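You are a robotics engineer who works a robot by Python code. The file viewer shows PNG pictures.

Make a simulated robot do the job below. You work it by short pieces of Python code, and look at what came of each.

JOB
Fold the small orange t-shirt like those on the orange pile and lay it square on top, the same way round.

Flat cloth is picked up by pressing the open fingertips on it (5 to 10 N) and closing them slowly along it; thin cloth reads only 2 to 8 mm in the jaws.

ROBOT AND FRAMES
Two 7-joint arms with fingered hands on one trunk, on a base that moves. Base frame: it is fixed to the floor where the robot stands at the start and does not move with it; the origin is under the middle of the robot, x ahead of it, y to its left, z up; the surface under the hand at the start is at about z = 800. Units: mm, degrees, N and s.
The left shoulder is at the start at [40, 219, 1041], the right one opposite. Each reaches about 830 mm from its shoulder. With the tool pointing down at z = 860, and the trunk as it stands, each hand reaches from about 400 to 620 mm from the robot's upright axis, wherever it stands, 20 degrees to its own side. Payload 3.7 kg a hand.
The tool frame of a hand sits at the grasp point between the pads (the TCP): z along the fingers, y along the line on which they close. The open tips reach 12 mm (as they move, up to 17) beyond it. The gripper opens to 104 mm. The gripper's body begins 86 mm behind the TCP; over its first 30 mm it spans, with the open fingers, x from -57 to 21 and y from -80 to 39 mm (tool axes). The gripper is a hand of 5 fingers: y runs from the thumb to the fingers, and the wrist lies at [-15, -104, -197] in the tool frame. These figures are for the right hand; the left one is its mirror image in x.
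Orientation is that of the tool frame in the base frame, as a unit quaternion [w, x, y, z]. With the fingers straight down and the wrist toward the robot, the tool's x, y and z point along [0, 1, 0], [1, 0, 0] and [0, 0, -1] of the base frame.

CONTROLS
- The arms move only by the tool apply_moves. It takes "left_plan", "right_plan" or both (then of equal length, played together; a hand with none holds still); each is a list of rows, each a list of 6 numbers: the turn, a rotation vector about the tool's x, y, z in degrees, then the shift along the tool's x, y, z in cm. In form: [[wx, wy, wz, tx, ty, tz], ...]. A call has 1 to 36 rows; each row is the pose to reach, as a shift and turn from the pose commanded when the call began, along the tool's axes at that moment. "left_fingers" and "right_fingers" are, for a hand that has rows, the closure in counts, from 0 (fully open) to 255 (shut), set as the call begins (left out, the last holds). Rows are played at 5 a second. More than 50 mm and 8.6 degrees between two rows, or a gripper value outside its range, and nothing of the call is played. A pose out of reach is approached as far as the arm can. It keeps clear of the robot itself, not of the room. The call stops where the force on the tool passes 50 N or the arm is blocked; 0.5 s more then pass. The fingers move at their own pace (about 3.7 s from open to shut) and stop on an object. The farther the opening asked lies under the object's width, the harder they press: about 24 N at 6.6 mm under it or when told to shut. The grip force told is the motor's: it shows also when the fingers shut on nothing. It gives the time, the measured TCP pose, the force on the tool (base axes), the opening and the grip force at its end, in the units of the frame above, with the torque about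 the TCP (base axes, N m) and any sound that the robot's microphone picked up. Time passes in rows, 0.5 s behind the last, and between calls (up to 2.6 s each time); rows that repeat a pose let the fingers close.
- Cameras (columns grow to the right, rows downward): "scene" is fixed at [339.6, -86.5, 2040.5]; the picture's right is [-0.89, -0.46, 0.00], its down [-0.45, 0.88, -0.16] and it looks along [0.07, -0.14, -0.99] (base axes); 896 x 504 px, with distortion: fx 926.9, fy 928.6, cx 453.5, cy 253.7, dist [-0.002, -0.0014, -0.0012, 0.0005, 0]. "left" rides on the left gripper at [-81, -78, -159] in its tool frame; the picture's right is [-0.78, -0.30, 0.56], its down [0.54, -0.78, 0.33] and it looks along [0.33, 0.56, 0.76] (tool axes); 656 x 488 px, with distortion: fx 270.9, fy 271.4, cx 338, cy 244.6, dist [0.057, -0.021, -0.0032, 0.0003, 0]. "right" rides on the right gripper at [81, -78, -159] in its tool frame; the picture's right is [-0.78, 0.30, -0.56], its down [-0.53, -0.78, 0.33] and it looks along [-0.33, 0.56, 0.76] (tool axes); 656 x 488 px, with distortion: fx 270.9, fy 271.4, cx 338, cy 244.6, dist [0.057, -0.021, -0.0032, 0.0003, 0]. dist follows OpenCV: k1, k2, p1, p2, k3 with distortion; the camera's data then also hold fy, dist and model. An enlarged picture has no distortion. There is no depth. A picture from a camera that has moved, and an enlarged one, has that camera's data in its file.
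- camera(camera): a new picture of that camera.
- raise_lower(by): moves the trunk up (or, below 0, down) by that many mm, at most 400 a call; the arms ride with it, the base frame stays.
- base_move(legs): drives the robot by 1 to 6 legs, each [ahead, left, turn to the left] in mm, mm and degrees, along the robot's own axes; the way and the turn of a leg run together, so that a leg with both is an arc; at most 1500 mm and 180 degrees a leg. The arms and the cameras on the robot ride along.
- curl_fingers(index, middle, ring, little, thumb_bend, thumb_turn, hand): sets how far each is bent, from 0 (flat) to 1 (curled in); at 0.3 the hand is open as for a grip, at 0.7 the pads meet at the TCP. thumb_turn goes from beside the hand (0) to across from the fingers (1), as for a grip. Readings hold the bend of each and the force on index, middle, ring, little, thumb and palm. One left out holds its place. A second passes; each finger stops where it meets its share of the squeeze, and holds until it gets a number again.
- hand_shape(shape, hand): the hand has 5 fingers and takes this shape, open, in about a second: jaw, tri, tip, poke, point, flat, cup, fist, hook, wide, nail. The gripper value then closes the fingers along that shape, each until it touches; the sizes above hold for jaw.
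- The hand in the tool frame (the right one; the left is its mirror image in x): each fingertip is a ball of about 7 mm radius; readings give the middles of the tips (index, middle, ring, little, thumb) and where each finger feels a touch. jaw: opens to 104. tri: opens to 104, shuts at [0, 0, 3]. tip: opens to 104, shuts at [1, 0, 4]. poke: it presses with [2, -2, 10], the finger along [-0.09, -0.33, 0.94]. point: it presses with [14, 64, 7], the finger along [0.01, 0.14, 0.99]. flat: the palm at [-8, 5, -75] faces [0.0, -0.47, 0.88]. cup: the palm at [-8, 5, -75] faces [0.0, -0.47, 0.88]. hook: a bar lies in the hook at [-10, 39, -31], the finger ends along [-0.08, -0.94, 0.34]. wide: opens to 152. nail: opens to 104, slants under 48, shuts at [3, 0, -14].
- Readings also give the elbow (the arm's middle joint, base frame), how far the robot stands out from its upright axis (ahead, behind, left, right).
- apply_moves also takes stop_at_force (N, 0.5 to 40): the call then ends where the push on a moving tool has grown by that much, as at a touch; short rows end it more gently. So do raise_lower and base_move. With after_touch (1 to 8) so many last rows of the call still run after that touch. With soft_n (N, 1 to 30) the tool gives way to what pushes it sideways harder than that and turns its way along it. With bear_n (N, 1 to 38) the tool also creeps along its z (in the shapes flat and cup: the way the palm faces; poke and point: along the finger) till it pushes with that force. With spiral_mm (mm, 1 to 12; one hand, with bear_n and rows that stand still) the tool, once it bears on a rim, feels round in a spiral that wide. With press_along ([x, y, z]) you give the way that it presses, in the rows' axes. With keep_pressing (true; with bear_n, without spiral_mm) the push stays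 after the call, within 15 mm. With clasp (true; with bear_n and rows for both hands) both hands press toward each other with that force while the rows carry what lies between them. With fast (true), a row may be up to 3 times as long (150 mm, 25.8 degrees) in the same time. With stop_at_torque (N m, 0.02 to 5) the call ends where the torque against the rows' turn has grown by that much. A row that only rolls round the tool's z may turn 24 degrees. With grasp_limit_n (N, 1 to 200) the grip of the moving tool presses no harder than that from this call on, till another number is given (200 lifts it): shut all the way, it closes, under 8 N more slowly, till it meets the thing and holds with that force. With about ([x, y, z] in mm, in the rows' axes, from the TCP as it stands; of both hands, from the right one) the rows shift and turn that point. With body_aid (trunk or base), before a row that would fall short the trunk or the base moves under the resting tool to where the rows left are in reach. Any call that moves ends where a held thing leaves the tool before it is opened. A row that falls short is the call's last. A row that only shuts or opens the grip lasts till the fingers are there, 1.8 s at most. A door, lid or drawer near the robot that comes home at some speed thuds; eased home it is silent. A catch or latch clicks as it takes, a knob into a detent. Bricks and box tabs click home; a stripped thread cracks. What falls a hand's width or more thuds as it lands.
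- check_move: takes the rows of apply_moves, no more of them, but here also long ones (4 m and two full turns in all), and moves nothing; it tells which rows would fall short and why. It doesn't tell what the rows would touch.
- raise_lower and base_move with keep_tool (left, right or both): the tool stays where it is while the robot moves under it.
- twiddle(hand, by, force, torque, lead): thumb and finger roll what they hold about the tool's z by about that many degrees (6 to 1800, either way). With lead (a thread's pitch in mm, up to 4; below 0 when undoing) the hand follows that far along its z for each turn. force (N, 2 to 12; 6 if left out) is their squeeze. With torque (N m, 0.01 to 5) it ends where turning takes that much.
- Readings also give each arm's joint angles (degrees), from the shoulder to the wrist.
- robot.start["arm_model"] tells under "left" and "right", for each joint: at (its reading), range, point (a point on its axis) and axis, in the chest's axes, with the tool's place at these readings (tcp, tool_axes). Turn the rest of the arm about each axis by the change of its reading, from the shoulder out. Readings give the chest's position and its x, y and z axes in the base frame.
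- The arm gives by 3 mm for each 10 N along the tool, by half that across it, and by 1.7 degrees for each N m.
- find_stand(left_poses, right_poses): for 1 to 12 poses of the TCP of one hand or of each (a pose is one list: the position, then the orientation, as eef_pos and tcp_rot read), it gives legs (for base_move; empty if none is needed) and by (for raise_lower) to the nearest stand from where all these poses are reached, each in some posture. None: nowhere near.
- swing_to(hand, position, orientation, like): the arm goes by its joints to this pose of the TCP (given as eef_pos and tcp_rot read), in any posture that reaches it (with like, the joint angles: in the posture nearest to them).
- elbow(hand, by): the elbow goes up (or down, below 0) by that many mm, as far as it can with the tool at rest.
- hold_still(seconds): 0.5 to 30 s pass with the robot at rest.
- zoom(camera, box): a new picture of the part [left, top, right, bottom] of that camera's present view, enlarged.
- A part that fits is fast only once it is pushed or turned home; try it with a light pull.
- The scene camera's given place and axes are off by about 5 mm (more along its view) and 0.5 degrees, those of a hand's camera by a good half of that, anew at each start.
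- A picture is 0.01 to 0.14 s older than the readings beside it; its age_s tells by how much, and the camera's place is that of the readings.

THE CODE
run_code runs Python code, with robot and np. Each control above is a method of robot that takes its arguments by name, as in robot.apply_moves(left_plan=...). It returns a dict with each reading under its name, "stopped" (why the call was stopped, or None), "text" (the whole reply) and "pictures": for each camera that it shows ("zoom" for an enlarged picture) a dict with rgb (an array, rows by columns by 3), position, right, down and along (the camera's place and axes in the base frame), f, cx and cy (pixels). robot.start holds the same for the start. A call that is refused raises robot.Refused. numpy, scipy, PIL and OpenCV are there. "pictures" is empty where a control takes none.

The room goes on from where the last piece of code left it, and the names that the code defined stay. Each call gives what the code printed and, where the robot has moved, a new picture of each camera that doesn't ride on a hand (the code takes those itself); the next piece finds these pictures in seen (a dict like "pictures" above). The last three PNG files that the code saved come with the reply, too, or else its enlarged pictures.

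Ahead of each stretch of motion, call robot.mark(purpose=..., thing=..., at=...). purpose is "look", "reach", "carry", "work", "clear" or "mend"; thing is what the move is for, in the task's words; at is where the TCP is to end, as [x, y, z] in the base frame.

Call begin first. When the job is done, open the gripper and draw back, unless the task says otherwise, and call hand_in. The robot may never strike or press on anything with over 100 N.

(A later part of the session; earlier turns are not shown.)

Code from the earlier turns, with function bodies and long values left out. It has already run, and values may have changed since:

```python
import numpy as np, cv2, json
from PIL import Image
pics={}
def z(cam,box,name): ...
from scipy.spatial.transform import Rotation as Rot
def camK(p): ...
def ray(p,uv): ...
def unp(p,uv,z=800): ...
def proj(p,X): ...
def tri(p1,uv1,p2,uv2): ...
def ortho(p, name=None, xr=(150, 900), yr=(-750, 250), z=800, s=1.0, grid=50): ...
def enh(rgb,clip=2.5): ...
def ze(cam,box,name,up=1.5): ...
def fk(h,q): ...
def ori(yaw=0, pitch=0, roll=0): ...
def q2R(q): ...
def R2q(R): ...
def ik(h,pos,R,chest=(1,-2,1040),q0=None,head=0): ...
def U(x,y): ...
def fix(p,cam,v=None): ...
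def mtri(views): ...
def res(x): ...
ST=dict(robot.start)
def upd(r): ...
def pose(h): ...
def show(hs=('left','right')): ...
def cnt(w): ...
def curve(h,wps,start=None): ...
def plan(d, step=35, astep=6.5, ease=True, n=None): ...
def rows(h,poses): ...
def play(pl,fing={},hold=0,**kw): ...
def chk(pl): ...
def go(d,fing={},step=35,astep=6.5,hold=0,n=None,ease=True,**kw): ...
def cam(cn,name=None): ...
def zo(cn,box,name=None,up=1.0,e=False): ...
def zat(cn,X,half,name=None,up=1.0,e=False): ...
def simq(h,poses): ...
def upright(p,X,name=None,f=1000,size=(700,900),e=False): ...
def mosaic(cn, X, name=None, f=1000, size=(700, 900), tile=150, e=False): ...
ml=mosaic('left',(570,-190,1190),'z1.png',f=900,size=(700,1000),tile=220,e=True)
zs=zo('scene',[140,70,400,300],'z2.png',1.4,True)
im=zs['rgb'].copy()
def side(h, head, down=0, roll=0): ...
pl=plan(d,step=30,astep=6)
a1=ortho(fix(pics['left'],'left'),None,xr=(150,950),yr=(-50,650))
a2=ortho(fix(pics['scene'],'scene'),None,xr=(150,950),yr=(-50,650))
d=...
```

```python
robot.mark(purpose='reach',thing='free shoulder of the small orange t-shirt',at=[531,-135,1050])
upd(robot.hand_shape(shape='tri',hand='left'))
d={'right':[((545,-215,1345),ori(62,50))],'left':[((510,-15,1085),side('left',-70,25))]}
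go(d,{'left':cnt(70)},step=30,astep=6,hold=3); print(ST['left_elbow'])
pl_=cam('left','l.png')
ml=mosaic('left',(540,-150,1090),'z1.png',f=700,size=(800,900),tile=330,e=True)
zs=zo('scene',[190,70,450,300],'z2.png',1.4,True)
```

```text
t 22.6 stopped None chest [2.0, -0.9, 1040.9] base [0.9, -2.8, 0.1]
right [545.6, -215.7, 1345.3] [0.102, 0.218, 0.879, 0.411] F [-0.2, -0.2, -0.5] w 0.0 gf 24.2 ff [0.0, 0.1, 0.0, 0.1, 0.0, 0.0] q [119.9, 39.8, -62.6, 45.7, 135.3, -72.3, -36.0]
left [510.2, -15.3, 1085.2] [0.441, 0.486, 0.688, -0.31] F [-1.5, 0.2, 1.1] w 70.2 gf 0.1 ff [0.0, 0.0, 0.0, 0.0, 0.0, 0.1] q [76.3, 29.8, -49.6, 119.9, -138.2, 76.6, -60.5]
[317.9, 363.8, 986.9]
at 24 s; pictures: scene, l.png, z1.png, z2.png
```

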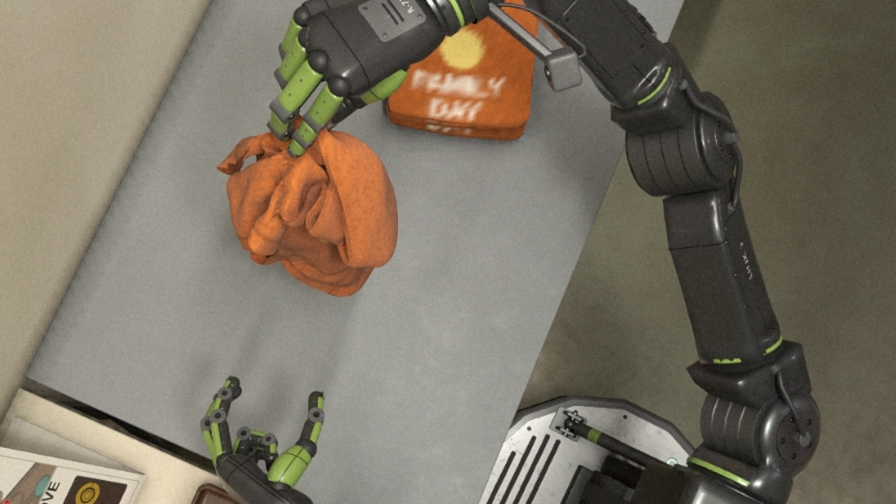

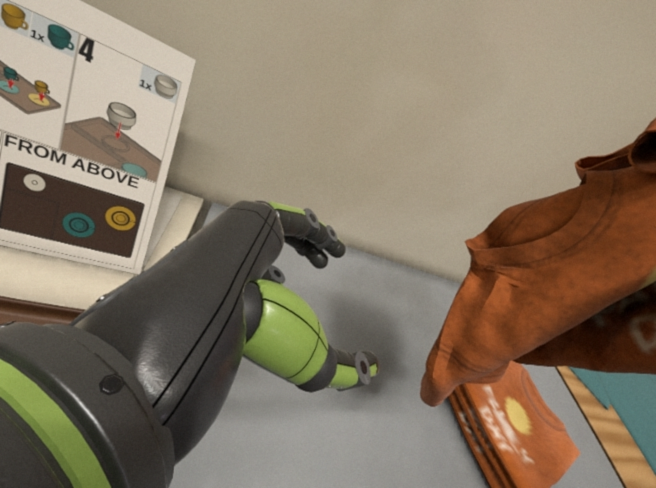

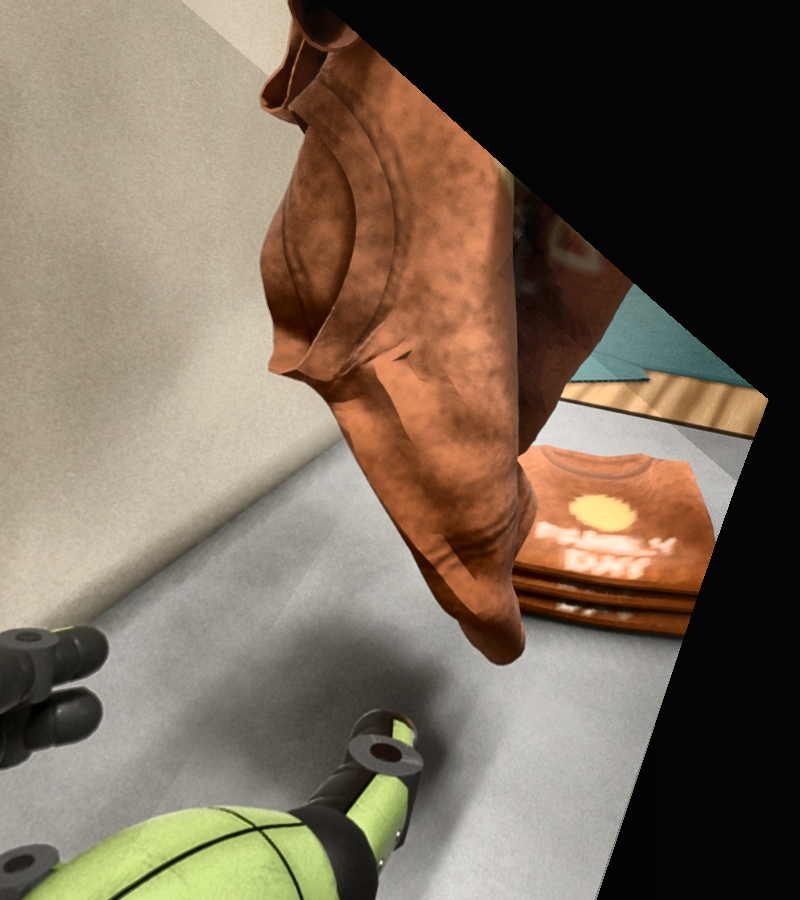

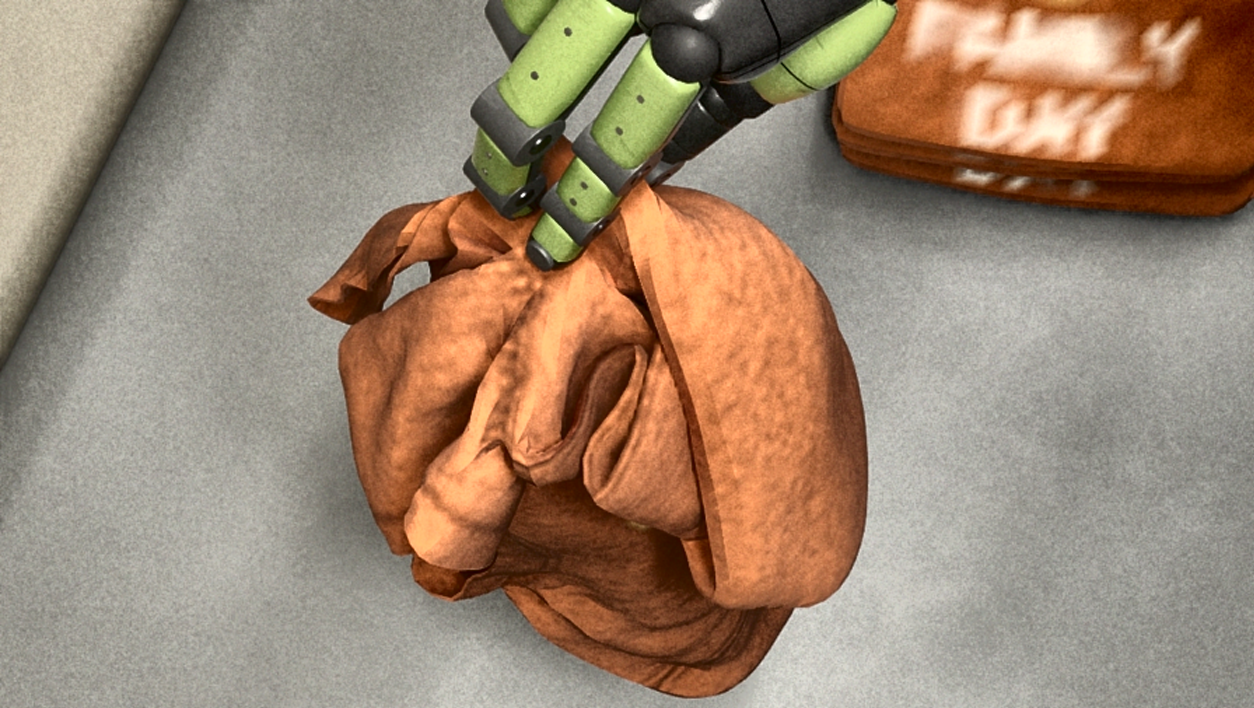

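```python
def onpoly(p1,uv,p2,poly,rng=(100,700)):
    t,v=ray(p1,uv); ss=np.arange(*rng,0.5); X=t+np.outer(ss,v[0]); q=proj(p2,X)
    poly=np.array(poly,float); pts=np.vstack([np.linspace(poly[i],poly[i+1],60) for i in range(len(poly)-1)])
    D=np.linalg.norm(q[:,None]-pts[None],axis=2).min(1); i=D.argmin(); return X[i],round(D[i],1),q[i]
edge=[(505,590),(530,625),(570,655),(620,678),(670,692),(715,697),(750,685),(775,650),(792,610)]
for uv in [(335,407),(360,460),(385,510),(415,562),(430,590),(450,615)]:
    print(uv,onpoly(ml,uv,zs,edge))
print(tri(ml,(270,371),zs,(505,590)))
print(tri(ml,(262,98),zs,(415,575)))
zl2=zo('left',[400,220,560,420],'z1.png',1.5,True)
zs2=zo('scene',[265,245,385,305],'z2.png',1.2,True)
```

```text
(335, 407) (array([ 563.9, -138.8, 1107.7]), np.float64(0.6), array([504.5, 590.3]))
(360, 460) (array([ 547. , -131.8, 1091.6]), np.float64(0.5), array([547.8, 638.7]))
(385, 510) (array([ 535.1, -131.4, 1072.6]), np.float64(0.4), array([587.5, 663.1]))
(415, 562) (array([ 522.3, -133.9, 1050.7]), np.float64(0.3), array([633. , 681.7]))
(430, 590) (array([ 516.3, -136.2, 1037.3]), np.float64(0.2), array([656.5, 688. ]))
(450, 615) (array([ 508.2, -139.6, 1025.3]), np.float64(0.3), array([685.3, 694. ]))
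(array([ 570.5, -129.6, 1123.6]), np.float64(26.710006732969585))
(array([ 566.7, -121.6, 1218.3]), np.float64(10.240239219599895))
at 24 s; pictures: z1.png, z2.png
```

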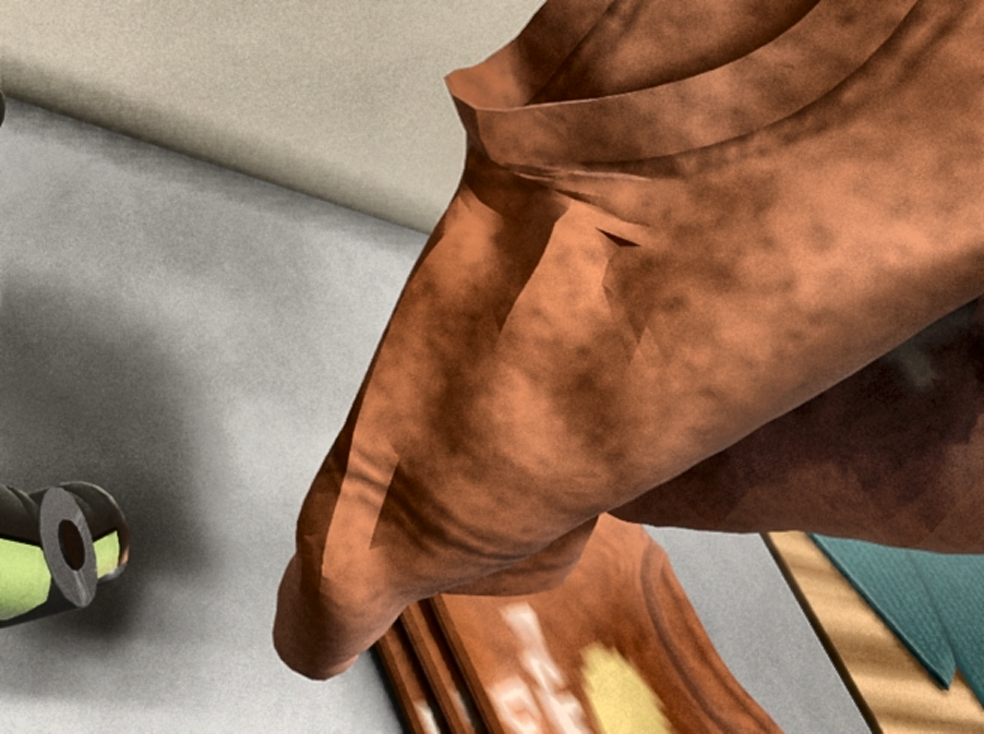

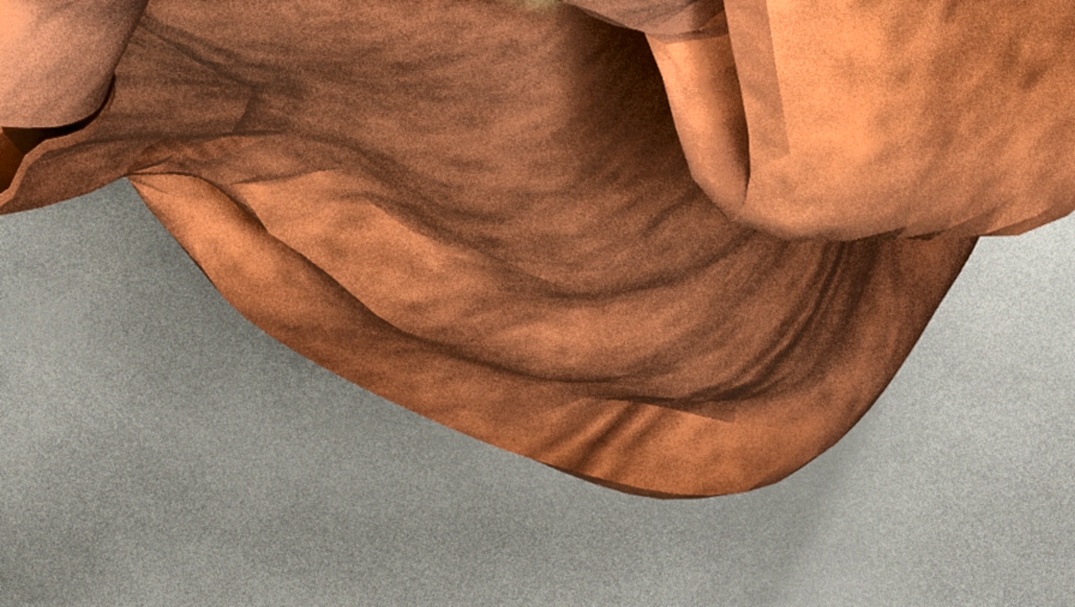

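```python
Rg=side('left',-88,18,-12)
d={'left':[((514,-85,1070),side('left',-82,20,-8)),((516,-153,1052),Rg)]}
pl=plan(d,step=25); chk(pl); o=simq('left',pl['left']); print(o[-1],fk('left',o[-1][0])[2][3])
go(d,step=25); print(ST['left_elbow'])
zl2=zo('left',[250,200,480,420],'z1.png',1.3,True)
zs2=zo('scene',[245,225,405,335],'z2.png',1.1,True)
```

```text
every row is in reach
left fingertips at the last pose, as now bent (base frame): [[559.0, -155.0, 1051.0], [555.0, -149.0, 1034.0], [502.0, -93.0, 1048.0], [498.0, -83.0, 1039.0], [475.0, -160.0, 1060.0]]
(array([  72.9,   11.4,  -54.3,  101.2, -136. ,   63. ,  -62.5]), np.float64(6.413777544539586e-05)) [342.5 267.8 -81. ]
t 25.6 stopped None chest [2.4, -1.4, 1040.6] base [0.9, -2.8, 0.1]
left [516.0, -153.1, 1051.9] [0.376, 0.498, 0.639, -0.45] F [-2.1, 1.0, 0.7] w 70.2 gf 0.0 ff [0.0, 0.0, 0.0, 0.0, 0.0, 0.1] q [73.5, 12.1, -54.5, 101.8, -135.5, 63.1, -62.0]
[344.0, 270.2, 963.0]
at 26 s; pictures: scene, z1.png, z2.png
```

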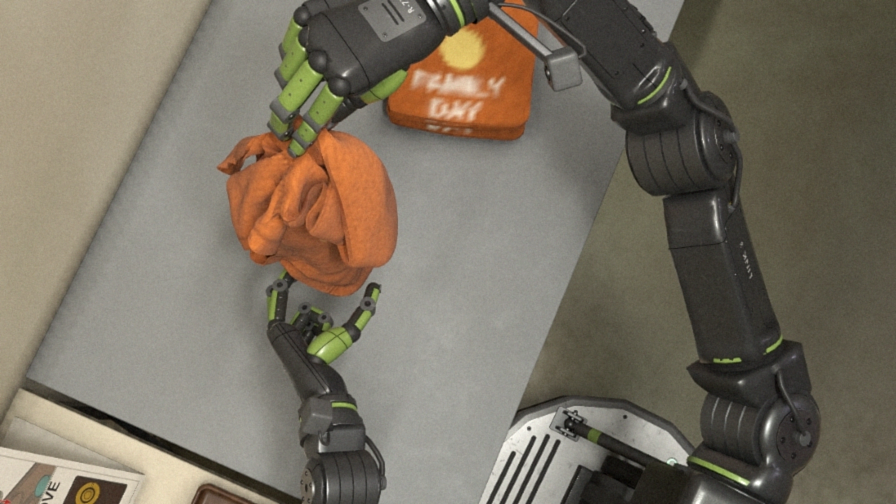

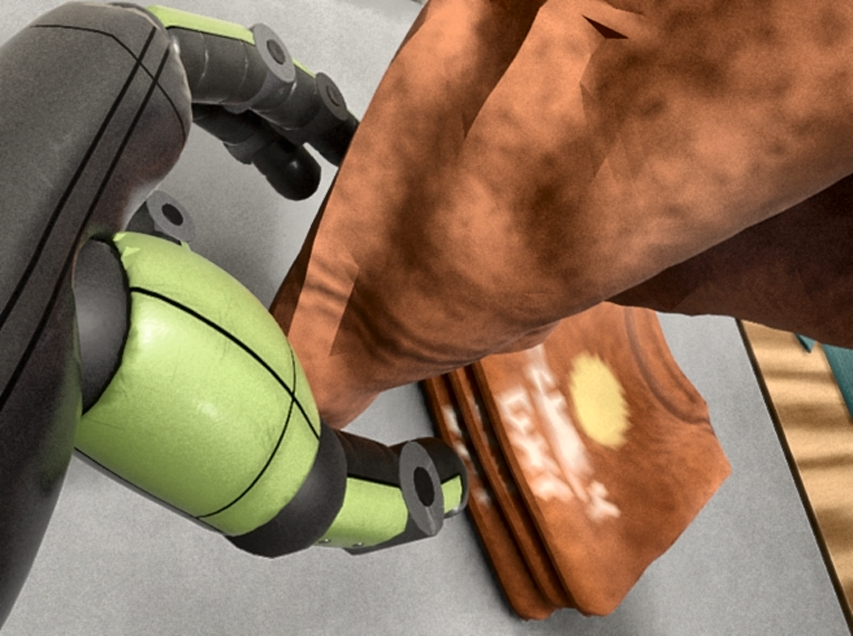

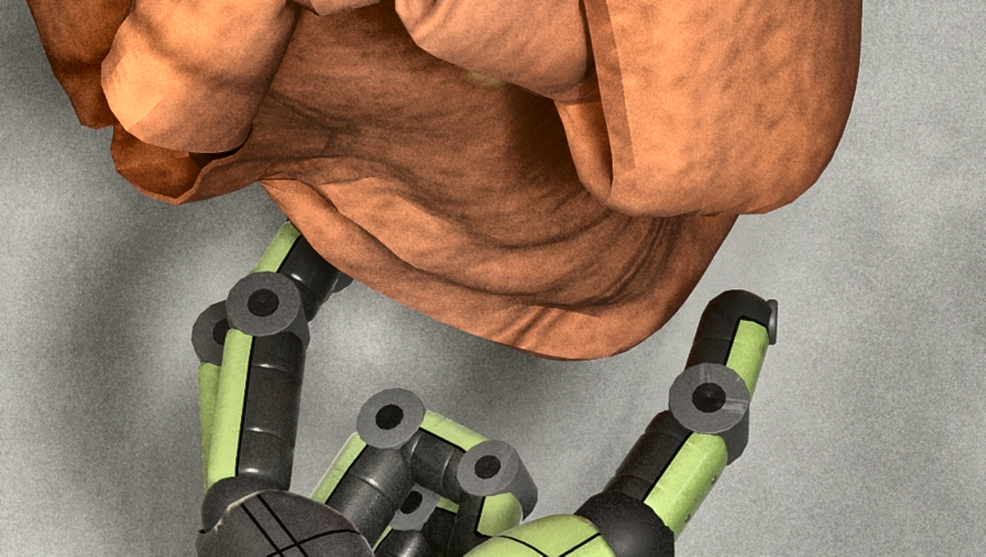

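```python
go({'left':[((515,-157,1053),Rg)]},{'left':255},n=2,hold=12)
zl2=zo('left',[250,200,480,420],'z1.png',1.3,True)
zs2=zo('scene',[245,225,405,335],'z2.png',1.1,True)
```

```text
t 28.9 stopped None chest [2.4, -1.4, 1040.5] base [0.9, -2.8, 0.1]
left [515.3, -156.7, 1053.5] [0.377, 0.498, 0.639, -0.449] F [-2.1, 1.2, 1.0] w 0.0 gf 23.9 ff [0.0, 0.0, 0.1, 0.1, 0.0, 0.0] q [75.8, 12.9, -57.3, 101.5, -134.8, 61.5, -59.5]
at 29 s; pictures: scene, z1.png, z2.png
```

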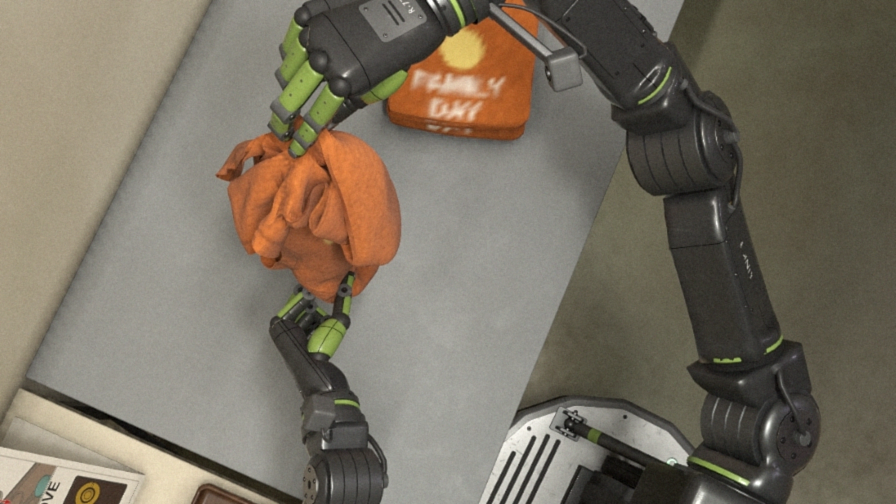

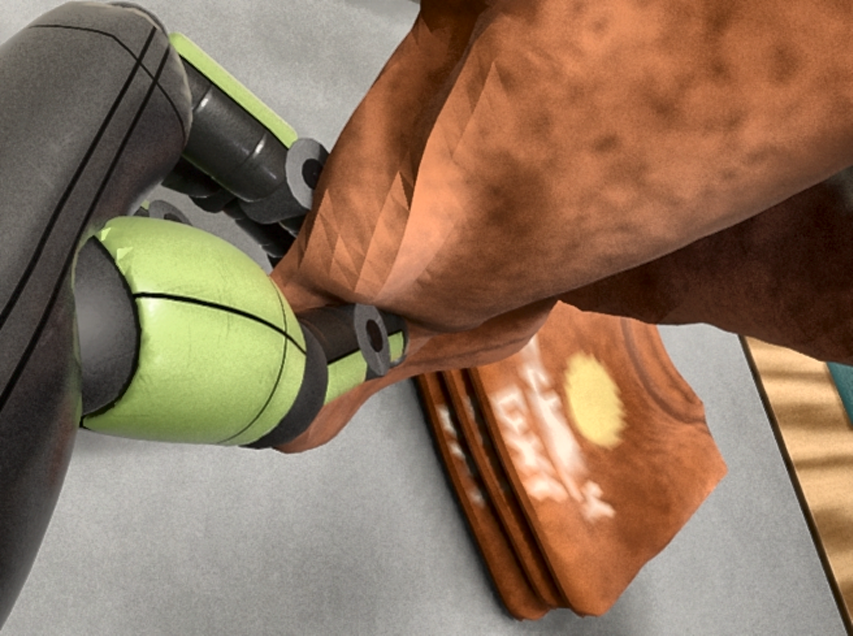

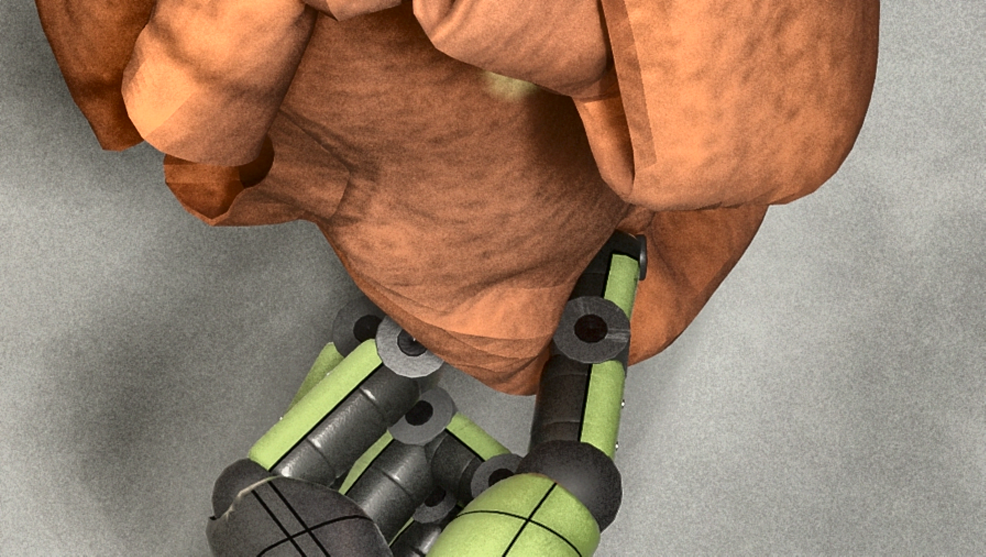

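```python
robot.mark(purpose='work',thing='small orange t-shirt: hang it from its shoulder',at=[560,-70,1330])
d={'left':[((530,-70,1150),side('left',-65,30,25)),((555,-70,1310),ori(-28,42))],
   'right':[((545,-265,1290),ori(52,48)),((545,-290,1230),ori(45,45))]}
pl=plan(d,step=30,astep=6.5); chk(pl)
for h in pl: 
    o=simq(h,pl[h]); print(h,len(o),o[-1],max(e for q,e in o),fk(h,o[-1][0])[2][3])
print([round(np.linalg.norm(a[0]-b[0])) for a,b in zip(pl['left'],pl['right'])])
```

```text
every row is in reach
left fingertips at the last pose, as now bent (base frame): [[552.0, -77.0, 1307.0], [564.0, -63.0, 1308.0], [525.0, -24.0, 1352.0], [527.0, -11.0, 1355.0], [552.0, -64.0, 1300.0]]
right fingertips at the last pose, as now bent (base frame): [[543.0, -281.0, 1230.0], [555.0, -293.0, 1230.0], [527.0, -343.0, 1274.0], [533.0, -354.0, 1276.0], [543.0, -293.0, 1221.0]]
left 16 (array([ 120.2,   11. ,  -64. ,   73.1, -119.7,   66.2, -138.1]), np.float64(0.00027268192343477926)) 0.0005287110923651071 [306.2 264.2 166.5]
right 16 (array([110.2,  63.7, -68.2,  77.6, 126.3, -55.6, -26.1]), np.float64(6.420567816321683e-05)) 0.00034741375390334435 [ 183.7 -493.2   63. ]
[291, 278, 267, 260, 254, 247, 237, 228, 221, 216, 214, 215, 219, 224, 230, 234]
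at 29 s; pictures: scene
```

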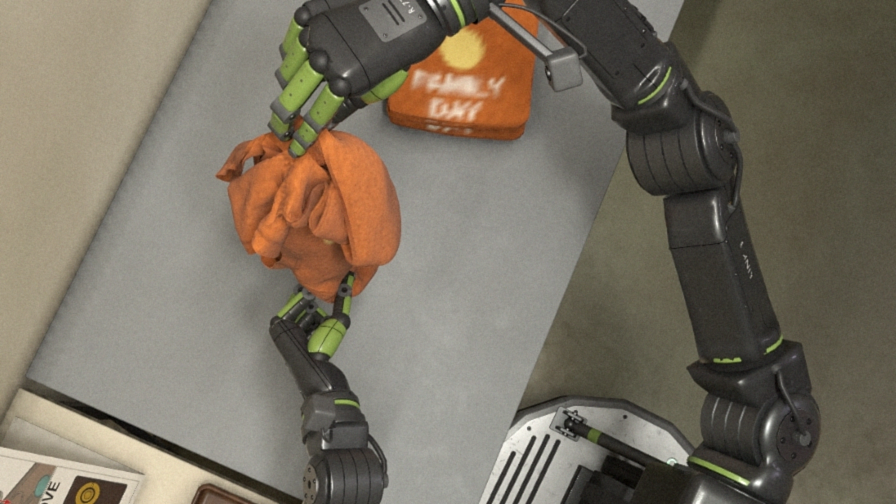

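```python
show()
robot.mark(purpose='work',thing='small orange t-shirt: hang it from its shoulder',at=[555,-70,1310])
d={'left':[((530,-70,1150),side('left',-65,30,25)),((555,-70,1310),ori(-28,42))],
   'right':[((545,-265,1290),ori(52,48)),((545,-290,1230),ori(45,45))]}
go(d,step=30,astep=6.5)
pl_=cam('left','l.png'); pr=cam('right','r.png')
```

```text
t 28.9 stopped None chest [2.4, -1.4, 1040.5] base [0.9, -2.8, 0.1]
left [515.3, -156.7, 1053.5] [0.377, 0.498, 0.639, -0.449] F [-2.1, 1.2, 1.0] w 0.0 gf 23.9 ff [0.0, 0.0, 0.1, 0.1, 0.0, 0.0] q [75.8, 12.9, -57.3, 101.5, -134.8, 61.5, -59.5]
right [545.3, -215.4, 1345.1] [0.102, 0.218, 0.879, 0.411] F [-0.1, -0.2, -0.7] w 0.0 gf 23.7 ff [0.1, 0.0, 0.0, 0.1, 0.1, 0.0] q [119.9, 39.8, -62.6, 46.1, 135.3, -72.1, -35.8]
t 33.1 stopped None chest [1.9, -1.7, 1040.4] base [0.9, -2.8, 0.1]
left [555.1, -67.4, 1309.2] [0.308, 0.799, 0.484, 0.183] F [-0.4, -0.6, -0.2] w 0.0 gf 23.8 ff [0.0, 0.0, 0.0, 0.0, 0.0, 0.0] q [121.1, 12.4, -65.4, 74.1, -118.6, 65.5, -136.9]
right [544.3, -289.9, 1229.8] [0.147, 0.355, 0.853, 0.353] F [-0.1, -0.2, -0.2] w 0.0 gf 23.7 ff [0.0, 0.0, 0.1, 0.0, 0.0, 0.0] q [110.4, 63.4, -67.7, 78.1, 125.4, -55.6, -25.2]
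at 33 s; pictures: scene, l.png, r.png
```

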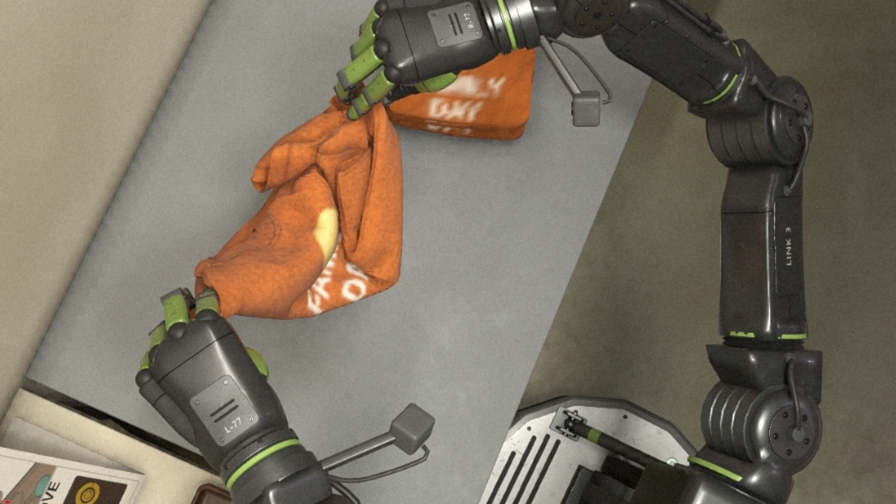

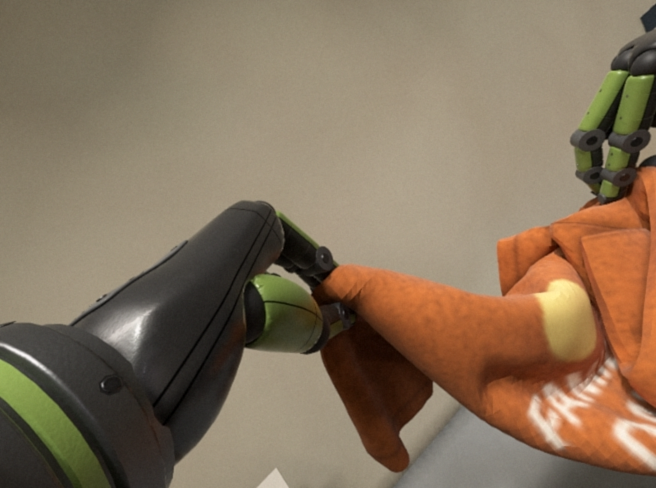

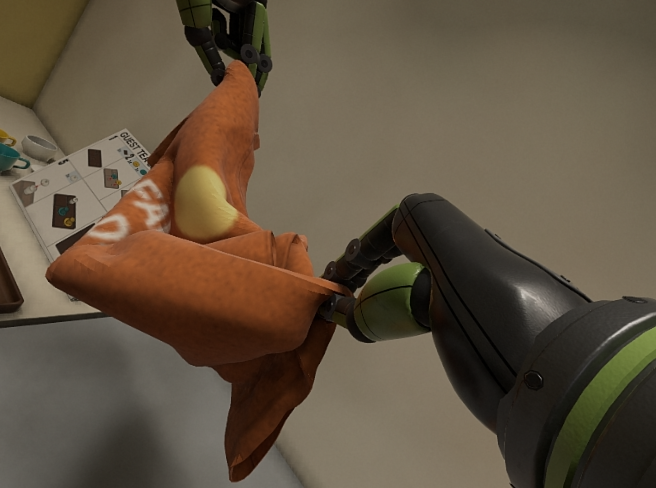

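```python
robot.mark(purpose='reach',thing='other shoulder of the small orange t-shirt',at=[530,-310,1170])
p,R=pose('right')
go({'right':[(p,R)]},{'right':cnt(70)},n=1,hold=3)
d={'left':[((555,-75,1340),ori(-27,42)),((555,-85,1380),ori(-25,42))],
   'right':[((528,-320,1245),ori(48,50)),((520,-320,1180),side('right',62,25,10))]}
pl=plan(d,step=30,astep=6.5); r=chk(pl)
if r['text'].startswith('every'):
    go(d,step=30,astep=6.5,hold=3)
pl_=cam('left','l.png'); pr=cam('right','r.png')
```

```text
t 35.2 stopped None chest [1.9, -1.8, 1040.4] base [0.9, -2.8, 0.1]
right [544.2, -290.4, 1230.1] [0.147, 0.355, 0.853, 0.353] F [0.0, -0.3, 0.2] w 70.9 gf 0.0 ff [0.0, 0.0, 0.0, 0.0, 0.0, 0.0] q [110.4, 63.4, -67.7, 78.0, 125.4, -55.6, -25.2]
every row is in reach
left fingertips at the last pose, as now bent (base frame): [[553.0, -94.0, 1378.0], [563.0, -80.0, 1378.0], [524.0, -42.0, 1426.0], [525.0, -30.0, 1429.0], [551.0, -81.0, 1372.0]]
right fingertips at the last pose, as now bent (base frame): [[561.0, -329.0, 1193.0], [560.0, -337.0, 1177.0], [490.0, -372.0, 1180.0], [486.0, -382.0, 1173.0], [483.0, -300.0, 1172.0]]
t 39.1 stopped None chest [1.4, -2.3, 1039.0] base [0.9, -2.8, 0.1]
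left [554.8, -85.1, 1379.8] [0.3, 0.789, 0.5, 0.191] F [-0.3, 0.0, -0.8] w 0.0 gf 24.1 ff [0.1, 0.0, 0.0, 0.0, 0.0, 0.1] q [130.7, 1.2, -64.0, 50.4, -113.8, 66.7, -147.2]
right [520.9, -320.0, 1180.2] [-0.233, 0.682, 0.496, 0.483] F [0.1, -0.1, 0.3] w 70.9 gf 0.0 ff [0.1, 0.0, 0.0, 0.1, 0.0, 0.0] q [115.7, 79.3, -81.4, 100.6, 100.9, -46.0, 67.8]
at 39 s; pictures: scene, l.png, r.png
```

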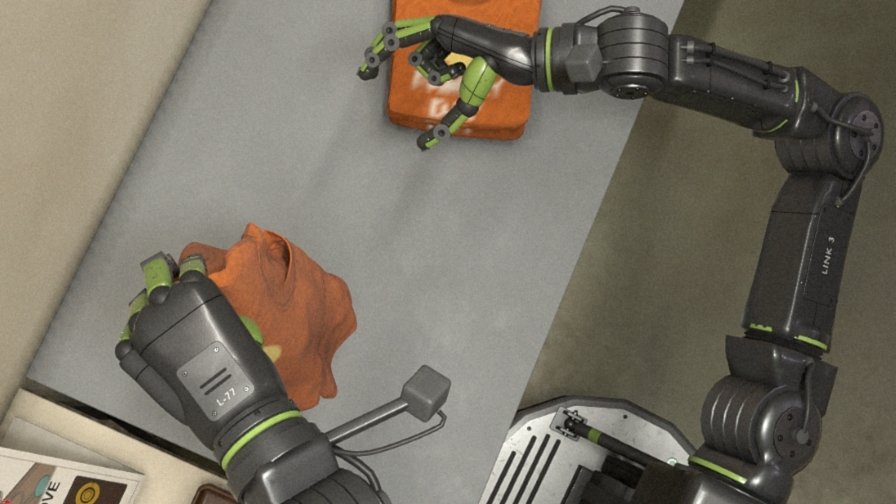

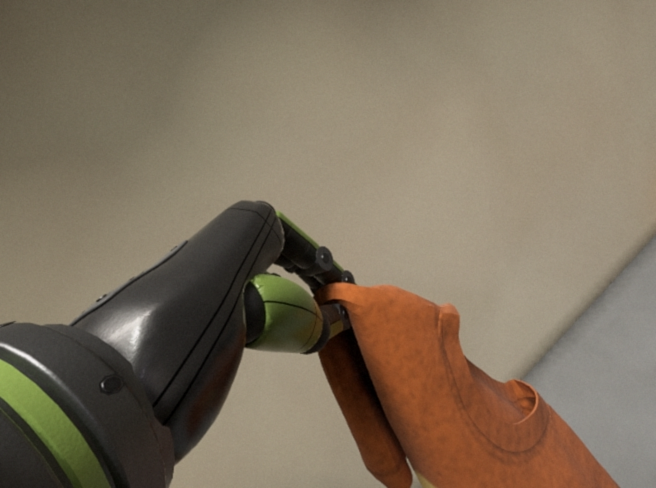

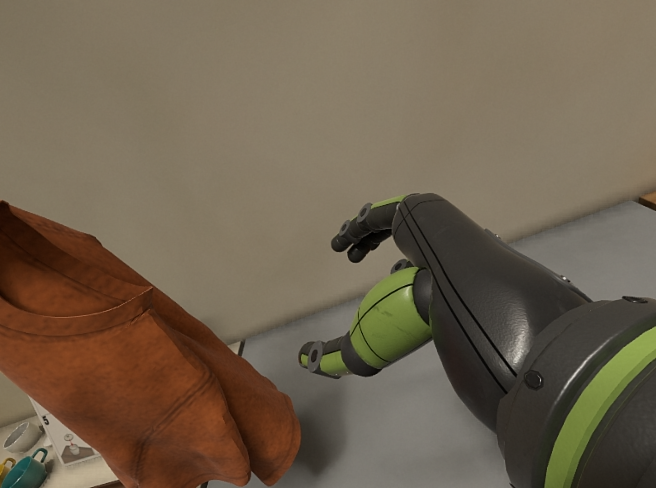

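```python
mr=mosaic('right',(530,-120,1130),'z1.png',f=650,size=(800,900),tile=330,e=True)
zs=zo('scene',[170,210,390,380],'z2.png',1.4,True)
zl2=zo('left',[400,290,656,488],'z3.png',1.4,True)
```

```text
at 43 s; pictures: z1.png, z2.png, z3.png
```

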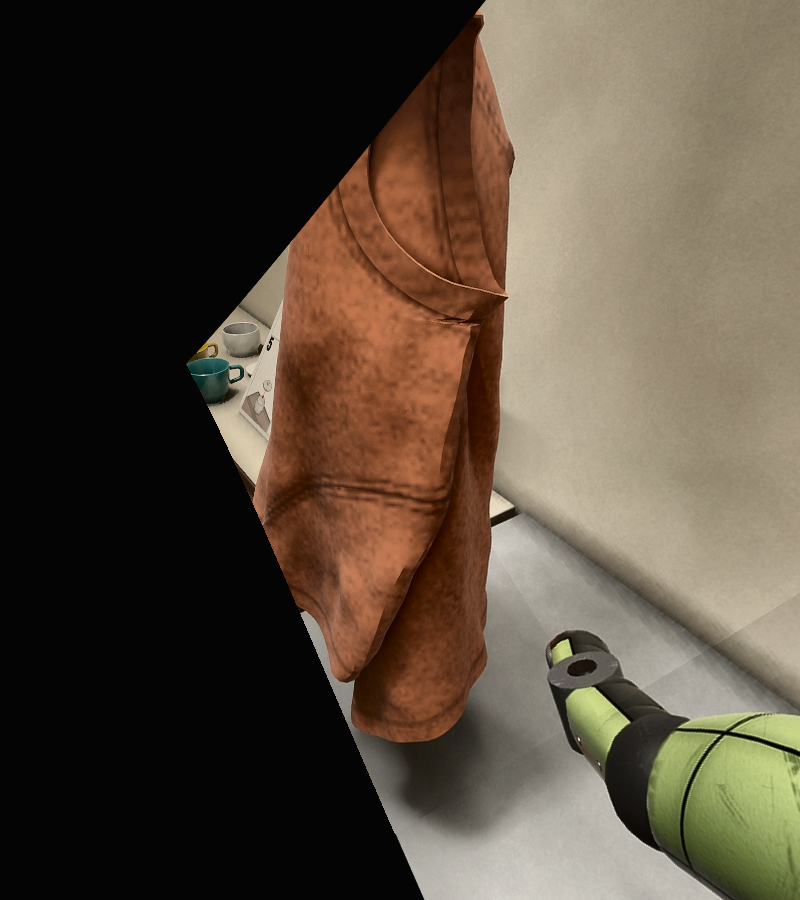

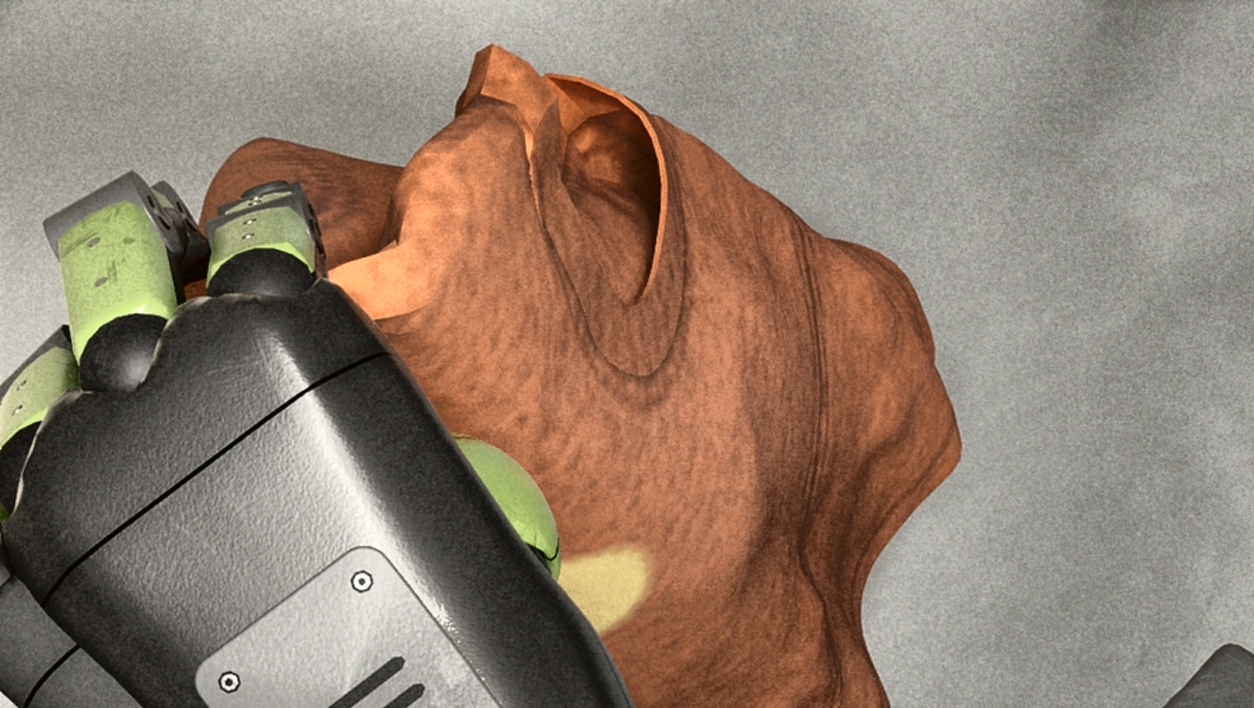

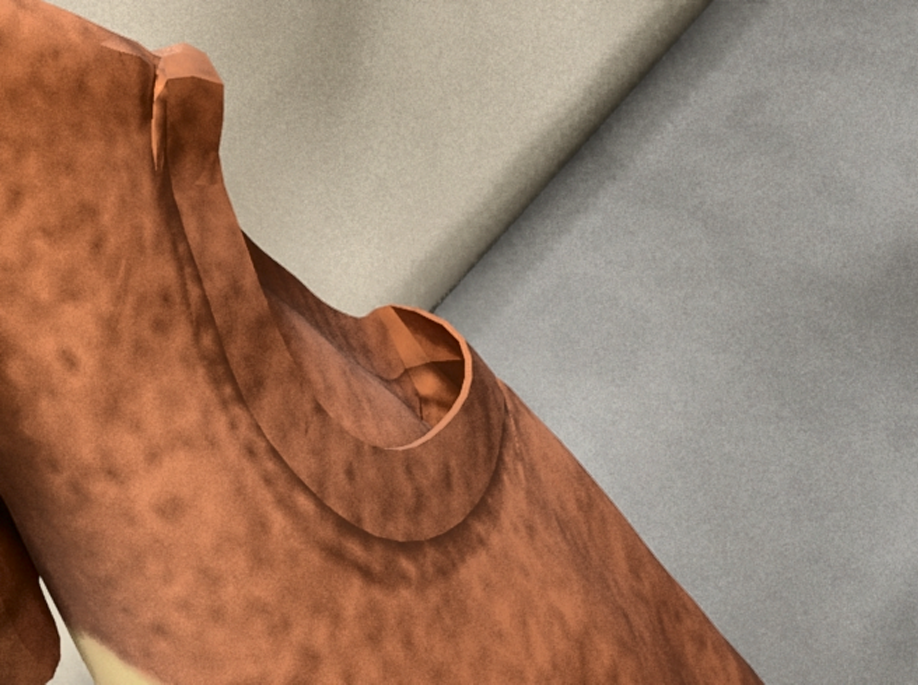

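```python
edge=[(660,113),(700,142),(750,182),(800,220),(830,240)]
for uv in [(474,330),(462,400),(450,470),(446,498),(435,530)]:
    print(uv,onpoly(mr,uv,zs,edge))
print('seam end',tri(mr,(446,498),zs,(800,222)))
seam=[(800,222),(812,280),(819,350),(820,430),(812,500),(803,550),(820,590)]
for uv in [(420,497),(390,492),(350,488),(315,487),(280,505)]:
    print(uv,onpoly(mr,uv,zs,seam))
print('collar',tri(mr,(507,297),zs,(560,76)),'cuff',tri(mr,(347,681),zs,(958,460)))
```

```text
(474, 330) (array([ 546.1, -157.7, 1206.8]), np.float64(7.6), array([656.9, 106. ]))
(462, 400) (array([ 541.8, -157.7, 1173.4]), np.float64(0.3), array([699.9, 141.7]))
(450, 470) (array([ 536.6, -158. , 1136.4]), np.float64(0.8), array([745.5, 177.4]))
(446, 498) (array([ 534.9, -158.1, 1120.3]), np.float64(0.6), array([762.7, 191. ]))
(435, 530) (array([ 529.1, -157.8, 1102.1]), np.float64(0.7), array([793.9, 214.6]))
seam end (array([ 528.3, -158. , 1121.1]), np.float64(11.28553172090654))
(420, 497) (array([ 521.8, -154.4, 1123.2]), np.float64(0.5), array([801.5, 227. ]))
(390, 492) (array([ 512. , -141.4, 1121.8]), np.float64(0.6), array([812.8, 294.1]))
(350, 488) (array([ 499.6, -120.2, 1115.8]), np.float64(0.3), array([819.9, 398.8]))
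(315, 487) (array([ 490.3,  -93.2, 1103.6]), np.float64(0.4), array([807.9, 520.2]))
(280, 505) (array([ 473.7,  -78.1, 1087.6]), np.float64(34.7), array([847.5, 611.2]))
collar (array([ 565.9, -153.4, 1217.3]), np.float64(1.0426411404260052)) cuff (array([ 484.4, -127.9,  980.6]), np.float64(6.468523475438525))
at 43 s; pictures: none, as the robot has not moved
```

```python
Rg=side('right',102,15,-5)
d={'right':[((533,-215,1143),side('right',92,18,0)),((522,-139,1122),Rg)]}
pl=plan(d,step=25); r=chk(pl); o=simq('right',pl['right']); print(o[-1],fk('right',o[-1][0])[2][3])
if r['text'].startswith('every'):
    go(d,{'right':cnt(56)},step=25)
zr2=zo('right',[190,180,430,420],'z1.png',1.3,True)
zs2=zo('scene',[230,190,390,300],'z2.png',1.1,True)
```

```text
every row is in reach
right fingertips at the last pose, as now bent (base frame): [[562.0, -125.0, 1126.0], [561.0, -129.0, 1109.0], [525.0, -199.0, 1113.0], [525.0, -208.0, 1104.0], [479.0, -144.0, 1125.0]]
(array([ 97.9,  59.5, -77.5,  91.1, 138.4, -45.5,  42.4]), np.float64(1.628861648081132e-05)) [ 214.4 -480.5   30.5]
t 45.0 stopped None chest [2.1, -1.7, 1038.9] base [0.9, -2.8, 0.1]
right [521.2, -138.4, 1122.5] [-0.491, 0.523, 0.594, 0.363] F [-0.3, 0.1, 0.2] w 54.6 gf 0.1 ff [0.0, 0.1, 0.0, 0.0, 0.0, 0.1] q [101.2, 59.7, -81.5, 91.6, 141.0, -44.2, 41.0]
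at 45 s; pictures: scene, z1.png, z2.png
```

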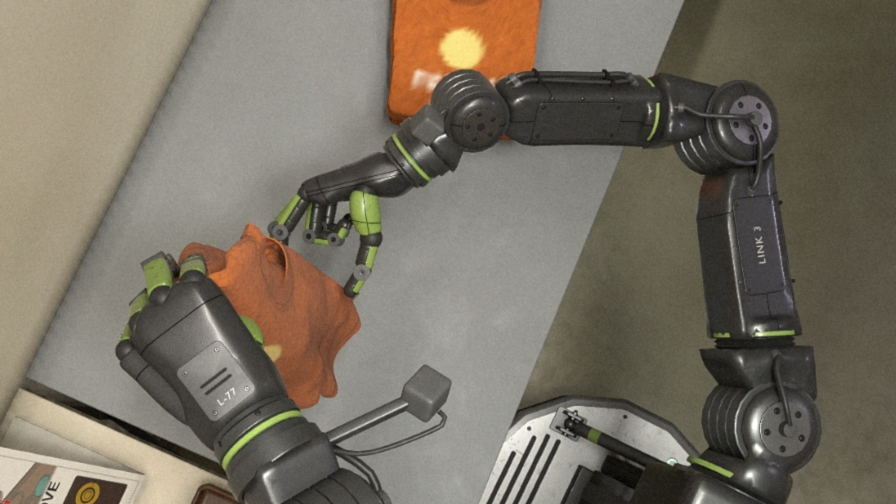

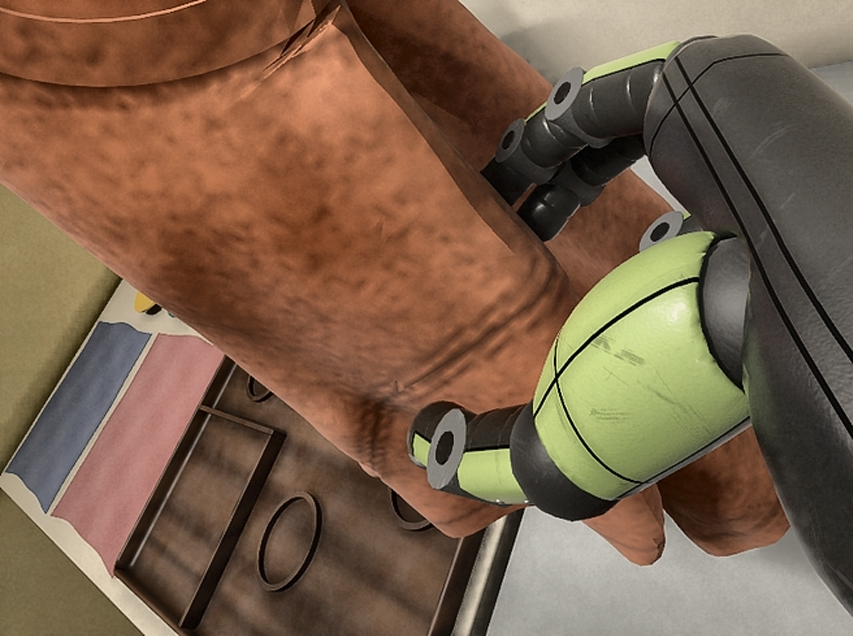

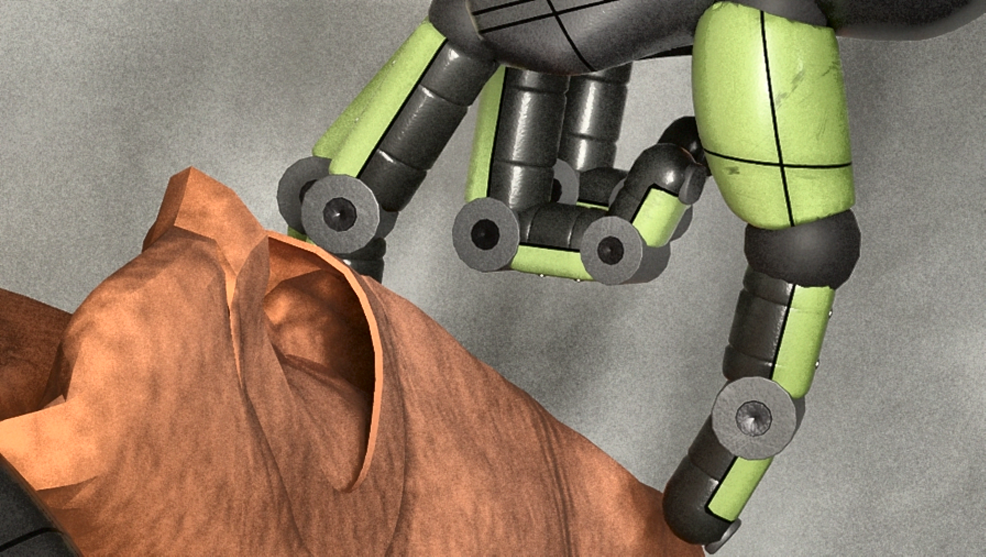

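```python
go({'right':[((521,-137,1122),Rg)]},{'right':255},n=1,hold=10)
robot.mark(purpose='work',thing='small orange t-shirt: hang it level by both shoulders',at=[540,-270,1330])
d={'left':[((548,-45,1362),ori(-20,40)),((540,-5,1330),ori(-12,36))],
   'right':[((528,-250,1200),side('right',65,30,35)),((540,-272,1330),ori(12,36))]}
pl=plan(d,step=30,astep=6.5); r=chk(pl)
for h in pl: 
    o=simq(h,pl[h]); print(h,len(o),o[-1],max(e for q,e in o),fk(h,o[-1][0])[2][3])
print([round(np.linalg.norm(a[0]-b[0])) for a,b in zip(pl['left'],pl['right'])])
zr2=zo('right',[190,180,430,420],'z1.png',1.3,True)
```

```text
t 49.6 stopped None chest [2.0, -1.8, 1038.9] base [0.9, -2.8, 0.1]
right [521.1, -137.7, 1122.3] [-0.489, 0.528, 0.595, 0.359] F [-0.1, -0.2, 0.6] w 0.0 gf 23.8 ff [0.1, 0.0, 0.0, 0.0, 0.0, 0.0] q [101.7, 59.5, -81.9, 91.6, 140.2, -44.6, 41.9]
every row is in reach
left fingertips at the last pose, as now bent (base frame): [[540.0, -14.0, 1328.0], [546.0, 2.0, 1327.0], [505.0, 29.0, 1380.0], [503.0, 41.0, 1383.0], [535.0, -2.0, 1322.0]]
right fingertips at the last pose, as now bent (base frame): [[538.0, -263.0, 1326.0], [545.0, -280.0, 1326.0], [505.0, -305.0, 1372.0], [503.0, -317.0, 1377.0], [533.0, -275.0, 1319.0]]
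left 16 (array([ 129.5,   12.3,  -68.8,   69.9, -117.3,   81. , -132.8]), np.float64(4.725029017918574e-05)) 0.00016235109780654518 [276.  271.  205.7]
right 16 (array([138.4,  48.7, -84.6,  75.8,  88.3, -68.7,  21.2]), np.float64(0.00017005598932183535)) 0.000409935252571158 [ 186.  -442.1  170.6]
[263, 261, 260, 261, 262, 263, 263, 262, 260, 258, 257, 258, 259, 262, 265, 267]
at 50 s; pictures: scene, z1.png
```

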